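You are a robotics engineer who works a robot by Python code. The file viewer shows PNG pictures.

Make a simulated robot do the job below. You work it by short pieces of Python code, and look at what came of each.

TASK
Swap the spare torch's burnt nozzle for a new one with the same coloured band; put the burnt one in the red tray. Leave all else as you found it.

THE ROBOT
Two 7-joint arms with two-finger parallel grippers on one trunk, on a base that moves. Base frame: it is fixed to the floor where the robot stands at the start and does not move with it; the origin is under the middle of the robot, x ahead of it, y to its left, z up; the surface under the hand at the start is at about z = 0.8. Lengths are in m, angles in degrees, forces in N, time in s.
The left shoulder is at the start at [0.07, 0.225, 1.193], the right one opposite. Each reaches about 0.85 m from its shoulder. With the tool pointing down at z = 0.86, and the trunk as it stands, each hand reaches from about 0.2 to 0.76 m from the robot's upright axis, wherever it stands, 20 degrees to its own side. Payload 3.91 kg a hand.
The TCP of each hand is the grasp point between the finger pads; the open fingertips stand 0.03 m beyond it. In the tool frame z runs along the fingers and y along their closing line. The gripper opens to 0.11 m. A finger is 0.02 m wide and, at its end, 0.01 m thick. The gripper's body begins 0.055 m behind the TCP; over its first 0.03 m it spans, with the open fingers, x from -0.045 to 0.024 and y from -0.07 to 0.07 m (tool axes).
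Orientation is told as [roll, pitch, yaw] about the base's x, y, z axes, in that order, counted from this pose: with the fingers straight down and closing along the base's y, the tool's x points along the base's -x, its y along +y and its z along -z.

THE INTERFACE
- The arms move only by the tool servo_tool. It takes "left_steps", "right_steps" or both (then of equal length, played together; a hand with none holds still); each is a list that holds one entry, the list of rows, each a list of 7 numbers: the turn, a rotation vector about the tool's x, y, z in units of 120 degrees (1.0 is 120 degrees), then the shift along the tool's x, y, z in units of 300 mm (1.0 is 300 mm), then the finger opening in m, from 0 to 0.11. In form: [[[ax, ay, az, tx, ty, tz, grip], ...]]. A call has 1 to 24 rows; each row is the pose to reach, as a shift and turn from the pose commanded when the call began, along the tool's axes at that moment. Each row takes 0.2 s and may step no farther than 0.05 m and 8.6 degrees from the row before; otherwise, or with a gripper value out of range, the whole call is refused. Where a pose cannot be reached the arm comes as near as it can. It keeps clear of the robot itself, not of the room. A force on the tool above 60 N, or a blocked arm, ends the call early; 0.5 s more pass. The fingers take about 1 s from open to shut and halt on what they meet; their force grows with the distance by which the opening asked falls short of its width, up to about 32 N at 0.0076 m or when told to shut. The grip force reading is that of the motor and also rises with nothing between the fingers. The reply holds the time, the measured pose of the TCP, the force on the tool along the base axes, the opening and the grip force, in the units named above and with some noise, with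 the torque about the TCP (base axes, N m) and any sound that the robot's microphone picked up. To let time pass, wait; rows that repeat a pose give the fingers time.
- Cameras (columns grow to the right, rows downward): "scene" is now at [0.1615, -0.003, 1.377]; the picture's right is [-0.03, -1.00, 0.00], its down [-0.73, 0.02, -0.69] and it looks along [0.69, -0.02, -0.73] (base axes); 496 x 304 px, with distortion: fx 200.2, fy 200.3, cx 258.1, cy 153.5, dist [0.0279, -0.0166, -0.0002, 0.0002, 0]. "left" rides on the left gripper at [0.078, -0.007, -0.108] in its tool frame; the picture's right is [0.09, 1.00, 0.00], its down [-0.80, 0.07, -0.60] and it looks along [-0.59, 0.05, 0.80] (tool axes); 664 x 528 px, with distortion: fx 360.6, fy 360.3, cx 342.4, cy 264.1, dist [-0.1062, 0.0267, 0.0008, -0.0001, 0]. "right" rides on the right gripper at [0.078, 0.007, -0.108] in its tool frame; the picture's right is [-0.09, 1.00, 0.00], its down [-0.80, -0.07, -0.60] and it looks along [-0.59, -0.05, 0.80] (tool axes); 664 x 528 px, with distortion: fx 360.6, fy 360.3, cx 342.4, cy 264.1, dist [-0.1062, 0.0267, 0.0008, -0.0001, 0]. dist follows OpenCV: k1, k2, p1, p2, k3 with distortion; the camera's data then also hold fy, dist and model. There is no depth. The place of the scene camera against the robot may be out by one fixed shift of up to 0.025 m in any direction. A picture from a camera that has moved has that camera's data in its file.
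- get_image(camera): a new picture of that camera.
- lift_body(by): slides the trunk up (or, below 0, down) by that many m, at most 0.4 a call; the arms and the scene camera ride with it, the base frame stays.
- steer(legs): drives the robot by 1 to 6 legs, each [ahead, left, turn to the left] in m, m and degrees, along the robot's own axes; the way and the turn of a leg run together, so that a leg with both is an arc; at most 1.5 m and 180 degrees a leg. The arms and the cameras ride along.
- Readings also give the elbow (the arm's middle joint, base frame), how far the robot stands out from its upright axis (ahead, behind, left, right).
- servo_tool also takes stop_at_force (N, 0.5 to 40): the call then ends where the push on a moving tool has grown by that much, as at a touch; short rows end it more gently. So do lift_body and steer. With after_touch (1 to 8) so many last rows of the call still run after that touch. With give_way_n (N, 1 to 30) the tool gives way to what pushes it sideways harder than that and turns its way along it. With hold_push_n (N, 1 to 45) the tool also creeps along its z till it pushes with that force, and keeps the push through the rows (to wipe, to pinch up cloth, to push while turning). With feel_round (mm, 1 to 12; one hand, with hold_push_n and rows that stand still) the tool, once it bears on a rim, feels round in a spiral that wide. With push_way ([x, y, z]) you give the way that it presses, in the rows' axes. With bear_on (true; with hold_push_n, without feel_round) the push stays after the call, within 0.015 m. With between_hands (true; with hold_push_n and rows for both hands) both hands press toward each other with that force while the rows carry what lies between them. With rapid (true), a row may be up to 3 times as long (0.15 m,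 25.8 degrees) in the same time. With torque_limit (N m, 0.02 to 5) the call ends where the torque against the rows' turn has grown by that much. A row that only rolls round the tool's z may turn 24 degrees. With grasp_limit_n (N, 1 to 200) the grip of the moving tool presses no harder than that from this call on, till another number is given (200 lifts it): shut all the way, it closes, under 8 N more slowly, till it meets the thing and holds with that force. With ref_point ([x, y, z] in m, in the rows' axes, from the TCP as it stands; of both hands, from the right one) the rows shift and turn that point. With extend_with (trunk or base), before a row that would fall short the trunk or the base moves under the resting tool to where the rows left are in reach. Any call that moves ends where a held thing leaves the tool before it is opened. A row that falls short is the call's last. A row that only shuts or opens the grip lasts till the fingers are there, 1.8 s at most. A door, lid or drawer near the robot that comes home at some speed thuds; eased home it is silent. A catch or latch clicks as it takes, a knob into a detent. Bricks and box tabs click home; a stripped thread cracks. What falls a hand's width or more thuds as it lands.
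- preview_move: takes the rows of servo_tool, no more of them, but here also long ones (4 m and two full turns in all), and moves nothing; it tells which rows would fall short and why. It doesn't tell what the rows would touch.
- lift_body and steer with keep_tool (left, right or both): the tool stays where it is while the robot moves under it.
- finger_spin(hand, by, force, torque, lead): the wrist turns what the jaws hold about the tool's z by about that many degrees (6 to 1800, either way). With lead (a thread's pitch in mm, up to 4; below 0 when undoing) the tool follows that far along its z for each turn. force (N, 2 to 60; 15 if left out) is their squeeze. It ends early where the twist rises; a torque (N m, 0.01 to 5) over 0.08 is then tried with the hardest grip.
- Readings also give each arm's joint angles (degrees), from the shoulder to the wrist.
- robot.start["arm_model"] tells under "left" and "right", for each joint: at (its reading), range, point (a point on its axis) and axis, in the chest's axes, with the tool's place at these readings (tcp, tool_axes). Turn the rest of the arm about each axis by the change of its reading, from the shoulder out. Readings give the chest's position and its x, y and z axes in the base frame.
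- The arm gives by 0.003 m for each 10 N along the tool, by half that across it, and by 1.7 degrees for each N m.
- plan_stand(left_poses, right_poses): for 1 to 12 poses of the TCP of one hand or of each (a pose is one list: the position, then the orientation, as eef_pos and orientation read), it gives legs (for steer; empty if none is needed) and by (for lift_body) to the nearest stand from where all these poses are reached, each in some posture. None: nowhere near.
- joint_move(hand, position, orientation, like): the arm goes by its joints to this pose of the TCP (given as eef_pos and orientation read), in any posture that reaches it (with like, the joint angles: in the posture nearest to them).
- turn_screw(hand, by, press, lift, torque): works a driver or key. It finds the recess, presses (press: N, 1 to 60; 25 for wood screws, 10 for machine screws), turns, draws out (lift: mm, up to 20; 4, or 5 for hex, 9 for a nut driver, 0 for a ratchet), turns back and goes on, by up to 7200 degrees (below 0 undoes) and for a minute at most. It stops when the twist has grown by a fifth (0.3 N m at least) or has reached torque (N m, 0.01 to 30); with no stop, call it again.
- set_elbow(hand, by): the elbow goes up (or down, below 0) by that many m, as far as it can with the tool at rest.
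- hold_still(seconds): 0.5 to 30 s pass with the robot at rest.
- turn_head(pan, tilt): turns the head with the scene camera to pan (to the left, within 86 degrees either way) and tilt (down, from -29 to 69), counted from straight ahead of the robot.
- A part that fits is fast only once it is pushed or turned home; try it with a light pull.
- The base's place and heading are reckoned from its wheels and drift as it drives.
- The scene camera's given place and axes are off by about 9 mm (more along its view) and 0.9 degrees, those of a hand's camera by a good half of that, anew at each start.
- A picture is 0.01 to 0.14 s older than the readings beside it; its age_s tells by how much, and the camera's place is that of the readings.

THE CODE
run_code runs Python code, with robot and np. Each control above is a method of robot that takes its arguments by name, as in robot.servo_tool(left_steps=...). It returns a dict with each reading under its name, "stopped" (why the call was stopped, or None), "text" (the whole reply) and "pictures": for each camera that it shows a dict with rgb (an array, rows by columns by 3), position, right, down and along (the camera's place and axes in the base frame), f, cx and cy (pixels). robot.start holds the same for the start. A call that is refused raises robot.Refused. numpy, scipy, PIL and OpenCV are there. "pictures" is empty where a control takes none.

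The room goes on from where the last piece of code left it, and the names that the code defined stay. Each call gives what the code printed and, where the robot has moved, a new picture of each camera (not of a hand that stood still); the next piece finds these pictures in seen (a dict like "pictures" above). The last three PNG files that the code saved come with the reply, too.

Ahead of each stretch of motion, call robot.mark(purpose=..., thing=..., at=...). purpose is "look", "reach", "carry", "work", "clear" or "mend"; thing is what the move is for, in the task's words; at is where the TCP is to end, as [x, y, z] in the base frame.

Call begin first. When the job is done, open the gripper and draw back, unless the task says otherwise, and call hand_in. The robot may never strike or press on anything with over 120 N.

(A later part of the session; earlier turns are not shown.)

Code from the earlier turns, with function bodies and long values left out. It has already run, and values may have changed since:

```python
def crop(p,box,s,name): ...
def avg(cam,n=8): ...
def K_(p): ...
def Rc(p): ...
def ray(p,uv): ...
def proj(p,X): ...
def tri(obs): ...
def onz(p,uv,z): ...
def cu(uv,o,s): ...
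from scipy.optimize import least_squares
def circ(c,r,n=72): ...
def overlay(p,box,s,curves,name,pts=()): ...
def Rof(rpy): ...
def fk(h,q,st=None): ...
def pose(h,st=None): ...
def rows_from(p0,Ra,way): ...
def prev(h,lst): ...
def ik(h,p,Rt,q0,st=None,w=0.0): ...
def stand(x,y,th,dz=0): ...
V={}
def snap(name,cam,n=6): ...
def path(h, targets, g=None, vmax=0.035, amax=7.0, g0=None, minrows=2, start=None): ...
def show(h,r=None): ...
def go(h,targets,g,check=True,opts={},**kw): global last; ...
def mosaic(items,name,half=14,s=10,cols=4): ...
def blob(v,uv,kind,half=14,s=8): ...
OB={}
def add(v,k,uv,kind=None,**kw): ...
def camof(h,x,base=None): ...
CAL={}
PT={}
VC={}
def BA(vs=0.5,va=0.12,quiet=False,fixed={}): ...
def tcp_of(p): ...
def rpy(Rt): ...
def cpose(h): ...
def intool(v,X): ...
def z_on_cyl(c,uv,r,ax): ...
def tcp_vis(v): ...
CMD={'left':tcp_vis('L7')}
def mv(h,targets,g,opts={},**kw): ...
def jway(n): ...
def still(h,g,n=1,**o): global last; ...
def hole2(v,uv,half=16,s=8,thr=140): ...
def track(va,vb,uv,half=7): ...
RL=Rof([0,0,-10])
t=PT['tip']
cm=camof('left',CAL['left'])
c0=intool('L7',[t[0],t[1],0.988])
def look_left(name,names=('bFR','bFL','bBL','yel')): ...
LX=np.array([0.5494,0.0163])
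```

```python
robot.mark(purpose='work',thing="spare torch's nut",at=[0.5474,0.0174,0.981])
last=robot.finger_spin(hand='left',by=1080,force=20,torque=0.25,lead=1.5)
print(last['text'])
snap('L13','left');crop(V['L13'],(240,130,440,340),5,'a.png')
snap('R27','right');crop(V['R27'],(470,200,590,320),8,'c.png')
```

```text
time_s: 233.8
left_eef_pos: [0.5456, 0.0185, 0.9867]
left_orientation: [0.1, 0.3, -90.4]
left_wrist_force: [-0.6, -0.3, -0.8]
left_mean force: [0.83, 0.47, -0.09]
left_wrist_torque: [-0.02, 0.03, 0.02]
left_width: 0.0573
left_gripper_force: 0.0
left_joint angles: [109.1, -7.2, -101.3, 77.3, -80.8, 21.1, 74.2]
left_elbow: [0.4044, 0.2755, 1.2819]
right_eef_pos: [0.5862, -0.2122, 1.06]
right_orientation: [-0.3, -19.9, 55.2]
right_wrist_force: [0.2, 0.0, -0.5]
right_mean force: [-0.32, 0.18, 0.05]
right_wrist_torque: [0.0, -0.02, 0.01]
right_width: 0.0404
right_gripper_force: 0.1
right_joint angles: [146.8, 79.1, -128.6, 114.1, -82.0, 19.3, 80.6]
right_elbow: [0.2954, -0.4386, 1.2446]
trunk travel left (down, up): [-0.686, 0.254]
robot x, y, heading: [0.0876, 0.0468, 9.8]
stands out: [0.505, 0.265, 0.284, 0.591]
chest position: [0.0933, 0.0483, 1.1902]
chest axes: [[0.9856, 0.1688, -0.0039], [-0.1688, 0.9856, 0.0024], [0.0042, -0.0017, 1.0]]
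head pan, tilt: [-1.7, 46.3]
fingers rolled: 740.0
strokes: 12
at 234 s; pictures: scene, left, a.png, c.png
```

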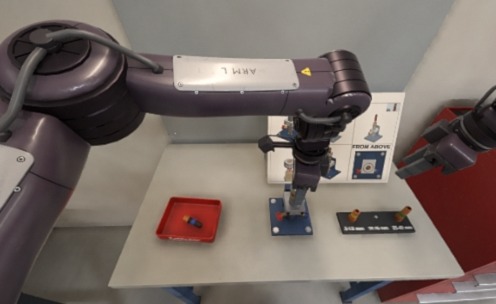

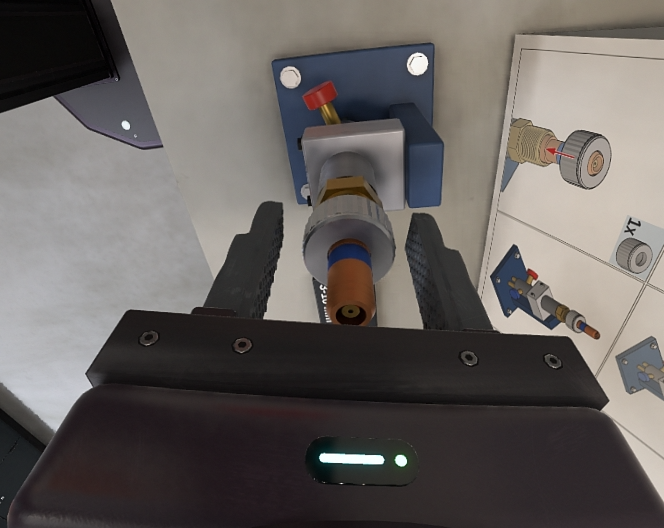

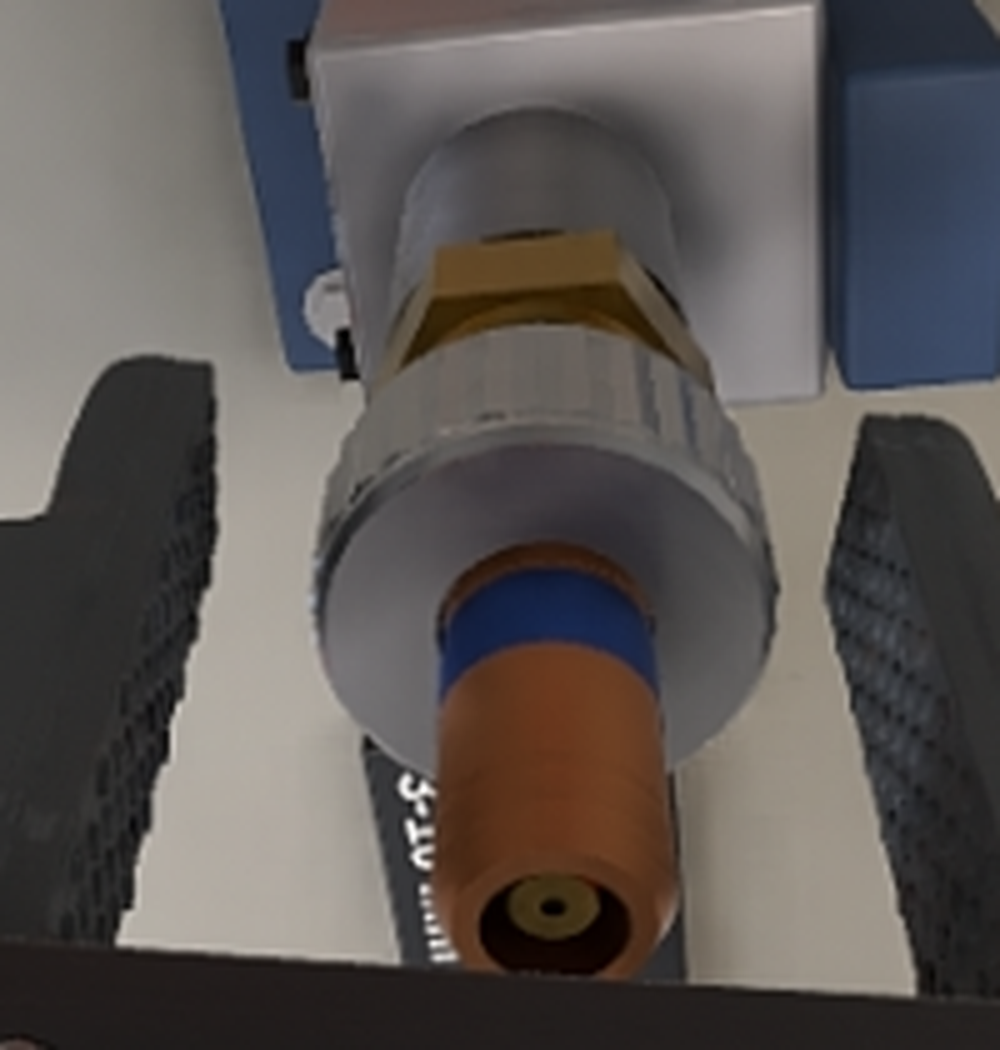

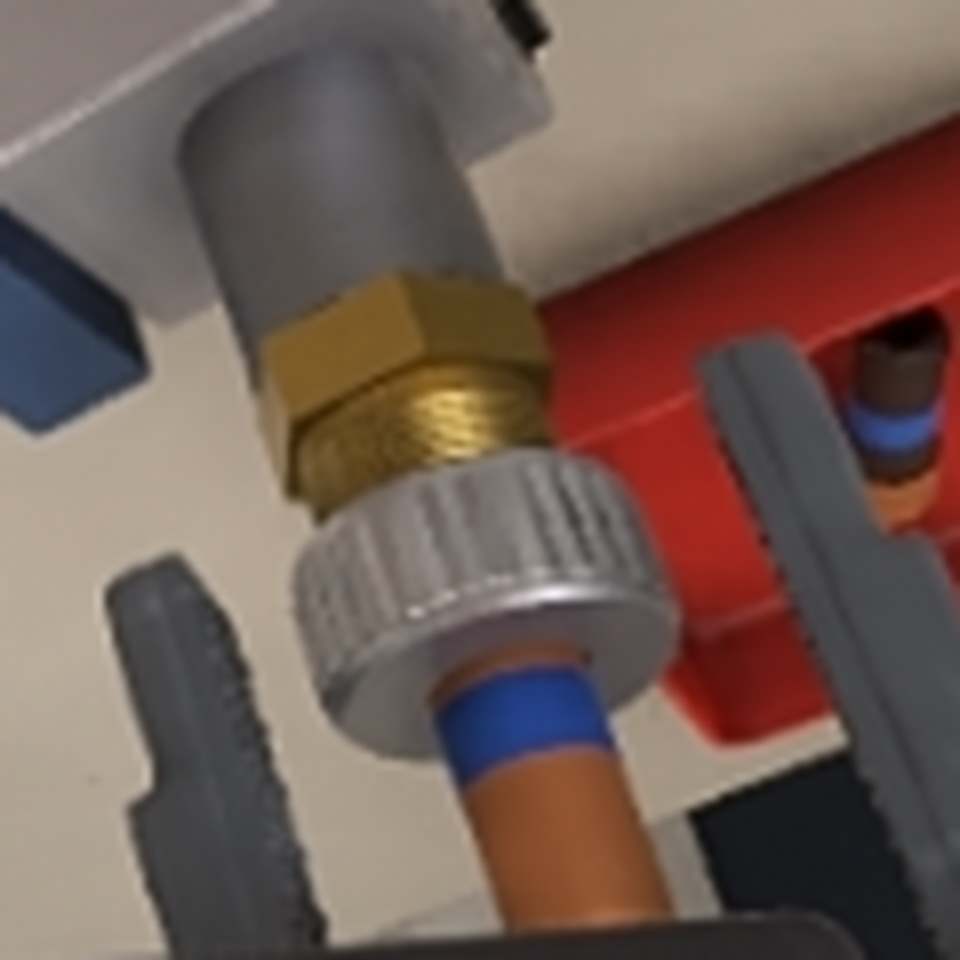

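```python
look_left('L13',names=('bFL','bBL'))
t=PT['tip']
for v,pp in [('L4',[(535,329),(538,553),(538,677),(538,454)]),('L12',[(535,337),(535,562),(535,635),(535,459)]),('L13',[(545,323),(547,541),(547,642),(547,444)])]:
    print(v,[round(z_on_cyl(VC[v],cu(u,(240,130),5),r,t),4) for u,r in zip(pp,[.02,.0085,.008,.0175])])
e=intool('L13',t-[0,0,.04]);e=np.clip(e[:2]-[0.0003,0],-.0012,.0012)*0.7
robot.mark(purpose='work',thing="spare torch's nut",at=[0.547,0.0174,0.981])
rows=[[0,0,-a/120,float(e[0]*a/80/.3),float(e[1]*a/80/.3),0.0015*a/80/0.3,0.0573] for a in (15,37,59,74,80)]
last=robot.servo_tool(left_steps=[rows]);show('left')
last=robot.finger_spin(hand='left',by=1440,force=20,torque=0.6,lead=1.5)
print(last['text'])
snap('L14','left');crop(V['L14'],(240,130,440,340),5,'a.png')
snap('R28','right');crop(V['R28'],(470,200,590,320),8,'c.png')
```

```text
L13 chi2 4.4 [0.5453 0.0171 0.9858] [  0.2371   0.2045 -90.5021] axis in tool [ 0.0004  0.0017 -0.0272] [0.0003 0.0015 0.0128]
L4 [np.float64(0.9613), np.float64(0.9773), np.float64(0.9928), np.float64(0.9775)]
L12 [np.float64(0.9687), np.float64(0.9846), np.float64(0.9937), np.float64(0.9842)]
L13 [np.float64(0.9633), np.float64(0.979), np.float64(0.9921), np.float64(0.9794)]
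t 235.2 stopped: None | left [0.547, 0.0179, 0.9847] [0.3, 0.0, -10.4] F [-0.3, -1.0, 0.6] T [0.0, 0.01, 0.05] w 0.0573 0.0 q [114.1, -8.3, -107.6, 79.0, -73.9, 27.0, 157.4]
    left joints allow a turn about the tool's z of [140.0, -20.0]
time_s: 285.7
left_eef_pos: [0.5465, 0.0182, 0.9831]
left_orientation: [-0.1, 0.0, -50.9]
left_wrist_force: [-0.5, 0.0, -0.1]
left_mean force: [-0.79, 0.22, -0.53]
left_wrist_torque: [0.0, 0.0, -0.01]
left_width: 0.0565
left_gripper_force: 0.1
left_joint angles: [107.6, -7.0, -100.4, 76.7, -81.5, 19.7, 113.0]
left_elbow: [0.4085, 0.2739, 1.2755]
right_eef_pos: [0.5862, -0.2122, 1.06]
right_orientation: [-0.3, -19.9, 55.2]
right_wrist_force: [0.1, -0.4, 0.5]
right_mean force: [0.43, -0.11, -0.12]
right_wrist_torque: [-0.01, 0.02, 0.0]
right_width: 0.0404
right_gripper_force: 0.1
right_joint angles: [146.7, 79.1, -128.6, 114.1, -82.0, 19.3, 80.6]
right_elbow: [0.2933, -0.437, 1.2454]
trunk travel left (down, up): [-0.686, 0.254]
robot x, y, heading: [0.0876, 0.0468, 9.8]
stands out: [0.507, 0.265, 0.284, 0.591]
chest position: [0.0934, 0.0483, 1.1907]
chest axes: [[0.9856, 0.169, -0.0039], [-0.169, 0.9856, 0.0024], [0.0042, -0.0017, 1.0]]
head pan, tilt: [-1.7, 46.3]
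fingers rolled: 695.0
strokes: 11
stopped: the twist at the wrist rose to the torque asked for
at 286 s; pictures: scene, left, b.png, a.png, c.png
```

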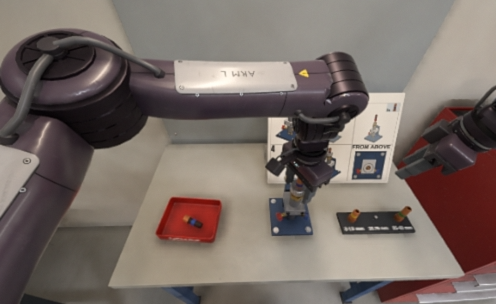

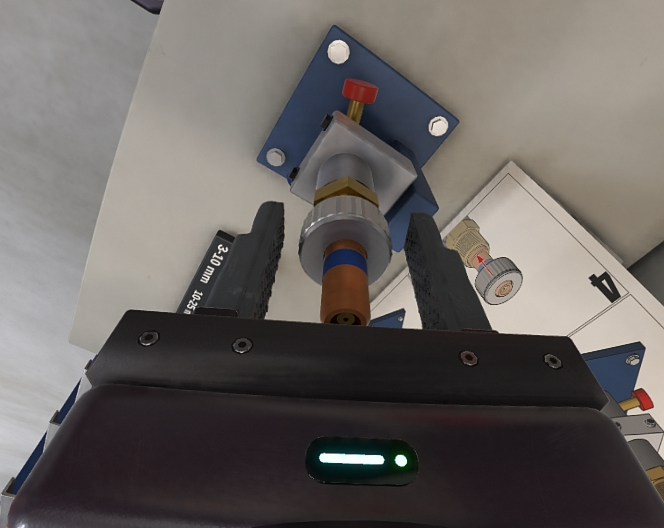

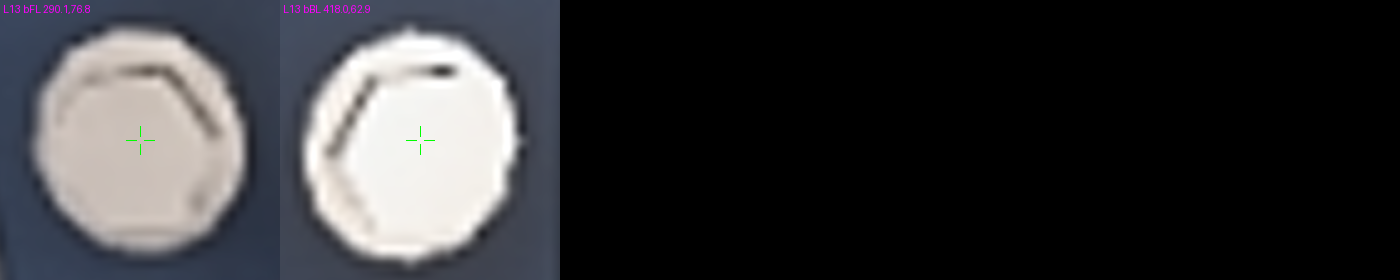

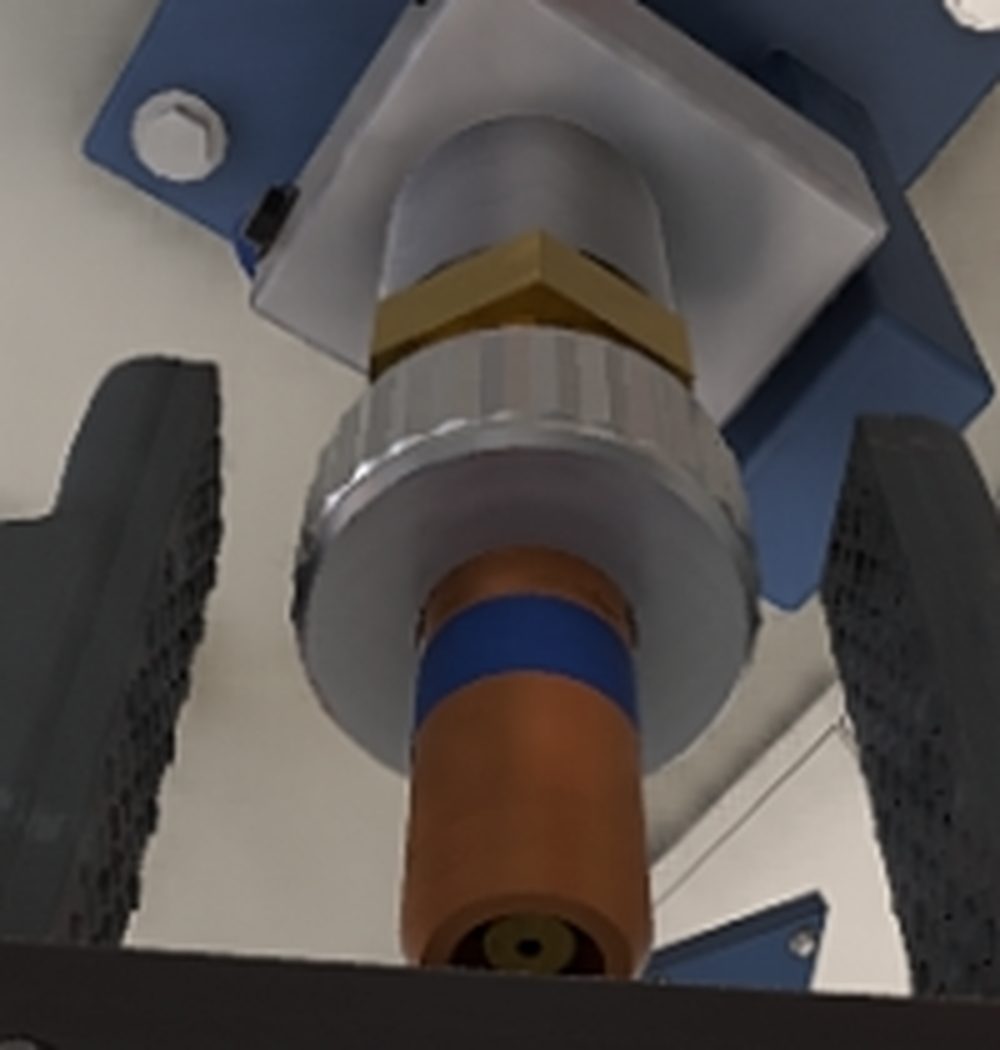

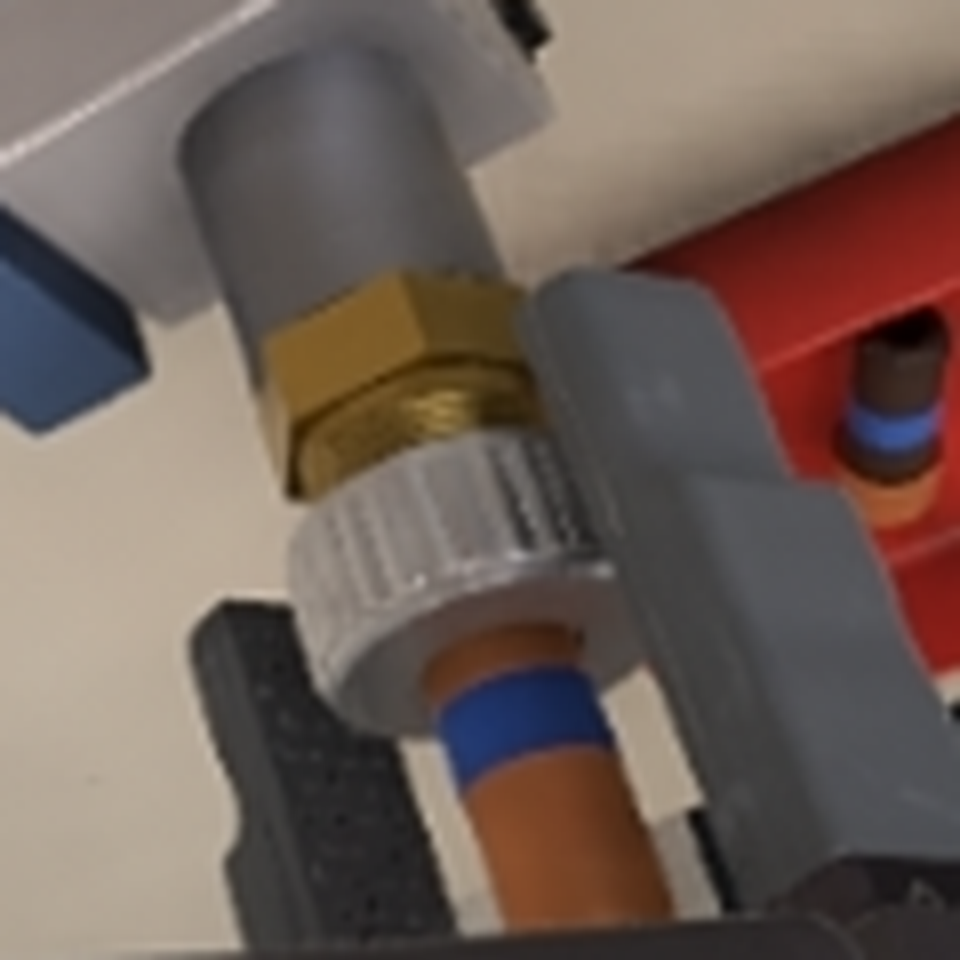

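```python
add('L14','tip',cu((528,946),(240,130),5));add('L14','bFL',(338,51),'bolt');add('L14','bBL',(438,126),'bolt',half=11);add('L14','bFR',cu((179,136),(240,130),5),'bolt',half=11)
s=BA(vs=0.8,va=0.12,quiet=True);t=PT['tip']
for v,pp in [('L4',[(535,329),(538,553),(538,677),(538,454)]),('L14',[(528,325),(528,546),(528,672),(528,447)])]:
    print(v,[round(z_on_cyl(VC[v],cu(u,(240,130),5),r,t),4) for u,r in zip(pp,[.02,.0085,.008,.0175])])
```

```text
chi2 59.53542837063818 dof 201
{'left': array([-1.3074, -2.2419, -9.4488, -0.1217, -0.1272, -0.0153]), 'right': array([ 0.2899, -1.4428, -3.4882,  0.4439,  0.6794, -0.3964])} [0.2332 0.8731 1.1083 0.0868 0.0766 0.0632 0.2212 0.8764 1.1029 0.09   0.082  0.0655]
g [  9.8026   0.6528  30.9261  22.8635 -62.1431  25.531   46.5159]
bBL [0.5947 0.0741 0.8098] [0.5 0.4 1.6]
bBR [ 0.6109 -0.0186  0.8113] [0.6 0.4 1.8]
bFL [0.5021 0.0572 0.8103] [0.4 0.3 1.6]
bFR [ 0.5189 -0.0353  0.8104] [0.4 0.3 1.6]
blu [ 0.5819 -0.2297  0.8688] [0.5 0.6 1.5]
grn [ 0.5945 -0.2985  0.8748] [0.7 0.8 1.6]
tip [0.5467 0.0174 1.013 ] [0.3 0.3 1.3]
yel [ 0.5692 -0.1608  0.8631] [0.5 0.5 1.5]
L4 [np.float64(0.9614), np.float64(0.9773), np.float64(0.9929), np.float64(0.9776)]
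L14 [np.float64(0.9616), np.float64(0.9775), np.float64(0.9935), np.float64(0.9776)]
at 286 s; pictures: none, as the robot has not moved
```

```python
CMD['left']=tcp_vis('L14');p,Rr=CMD['left']
robot.mark(purpose='clear',thing="spare torch's nut",at=[0.47,0.19,1.12])
mv('left',[(p+[0,0,0.095],Rr),([0.47,0.19,1.12],Rof([0,0,-25]))],0.08,g0=0.0565,vmax=0.03)
snap('S3','scene');crop(V['S3'],(140,80,430,260),4,'a.png')
snap('R29','right');crop(V['R29'],(400,85,640,325),4,'b.png')
```

```text
t 288.4 stopped: None | left [0.4702, 0.1911, 1.1174] [0.2, -0.2, -25.0] F [0.3, 0.1, 0.2] T [-0.01, -0.04, 0.0] w 0.0784 0.1 q [144.8, 24.9, -115.1, 113.5, -70.5, 44.5, 140.7]
    left joints allow a turn about the tool's z of [330.0, -30.0]
at 288 s; pictures: scene, left, a.png, b.png
```

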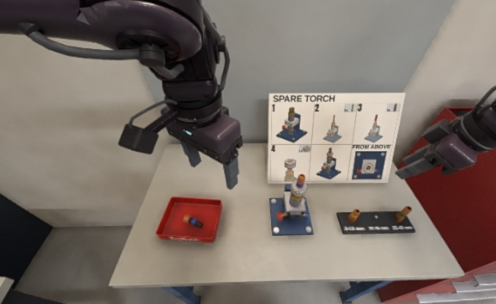

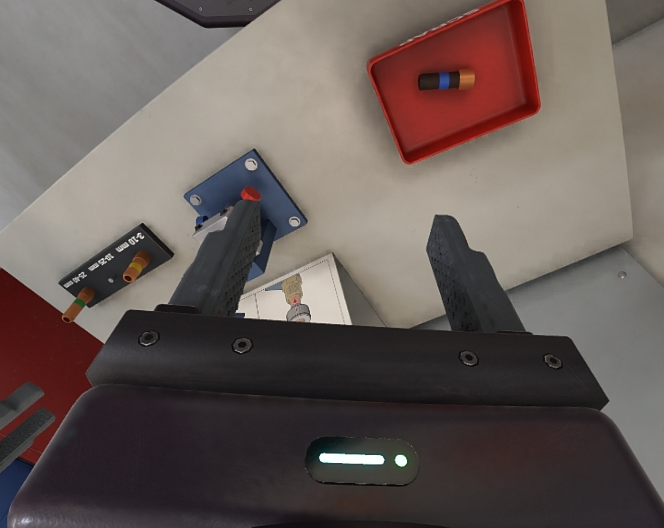

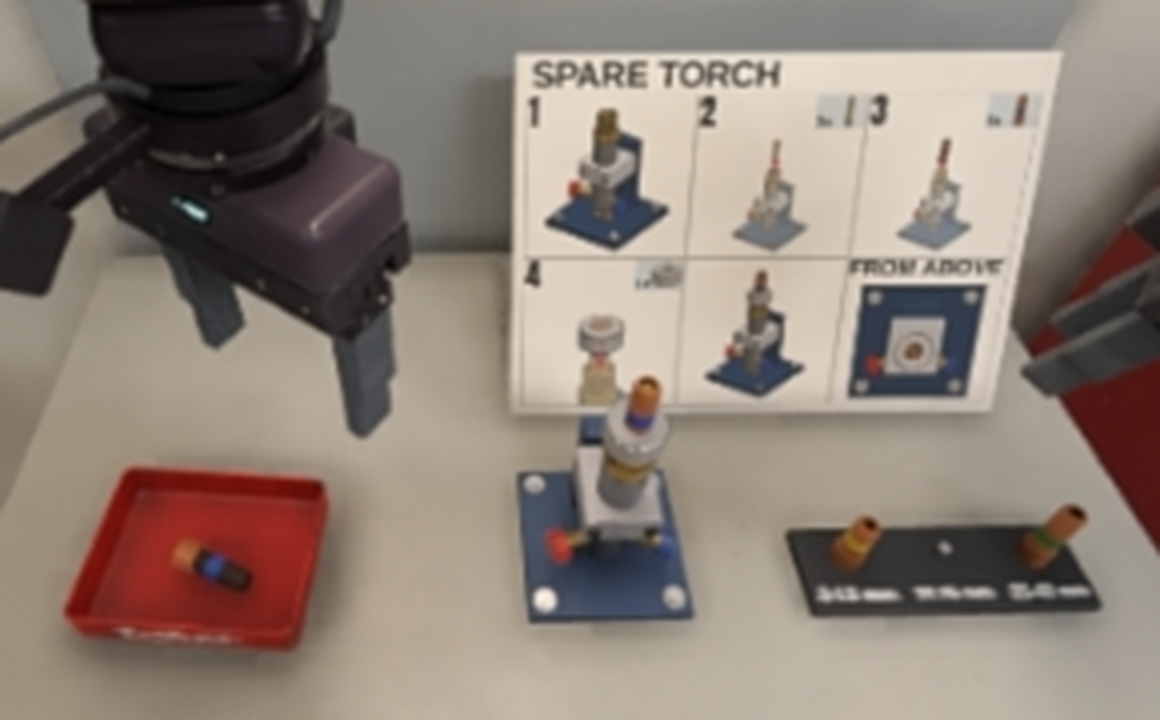

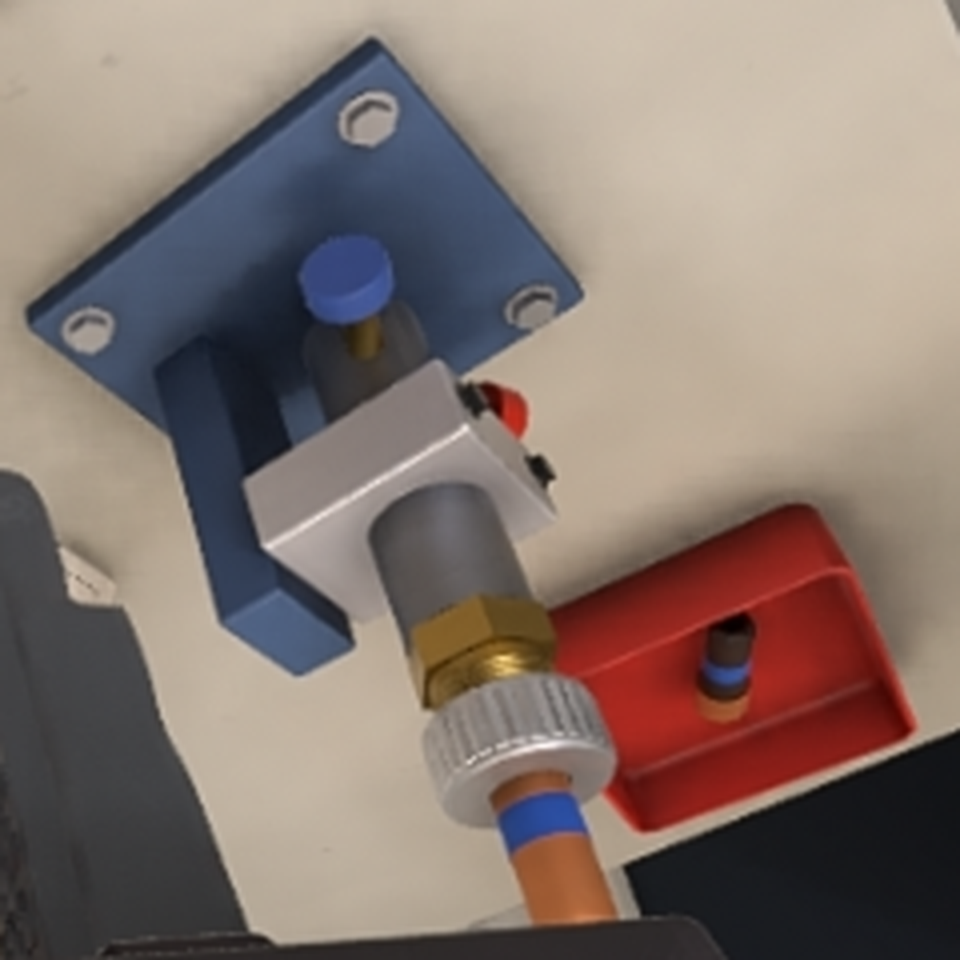

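Request:
hand_in()

```text
Handed in.
```

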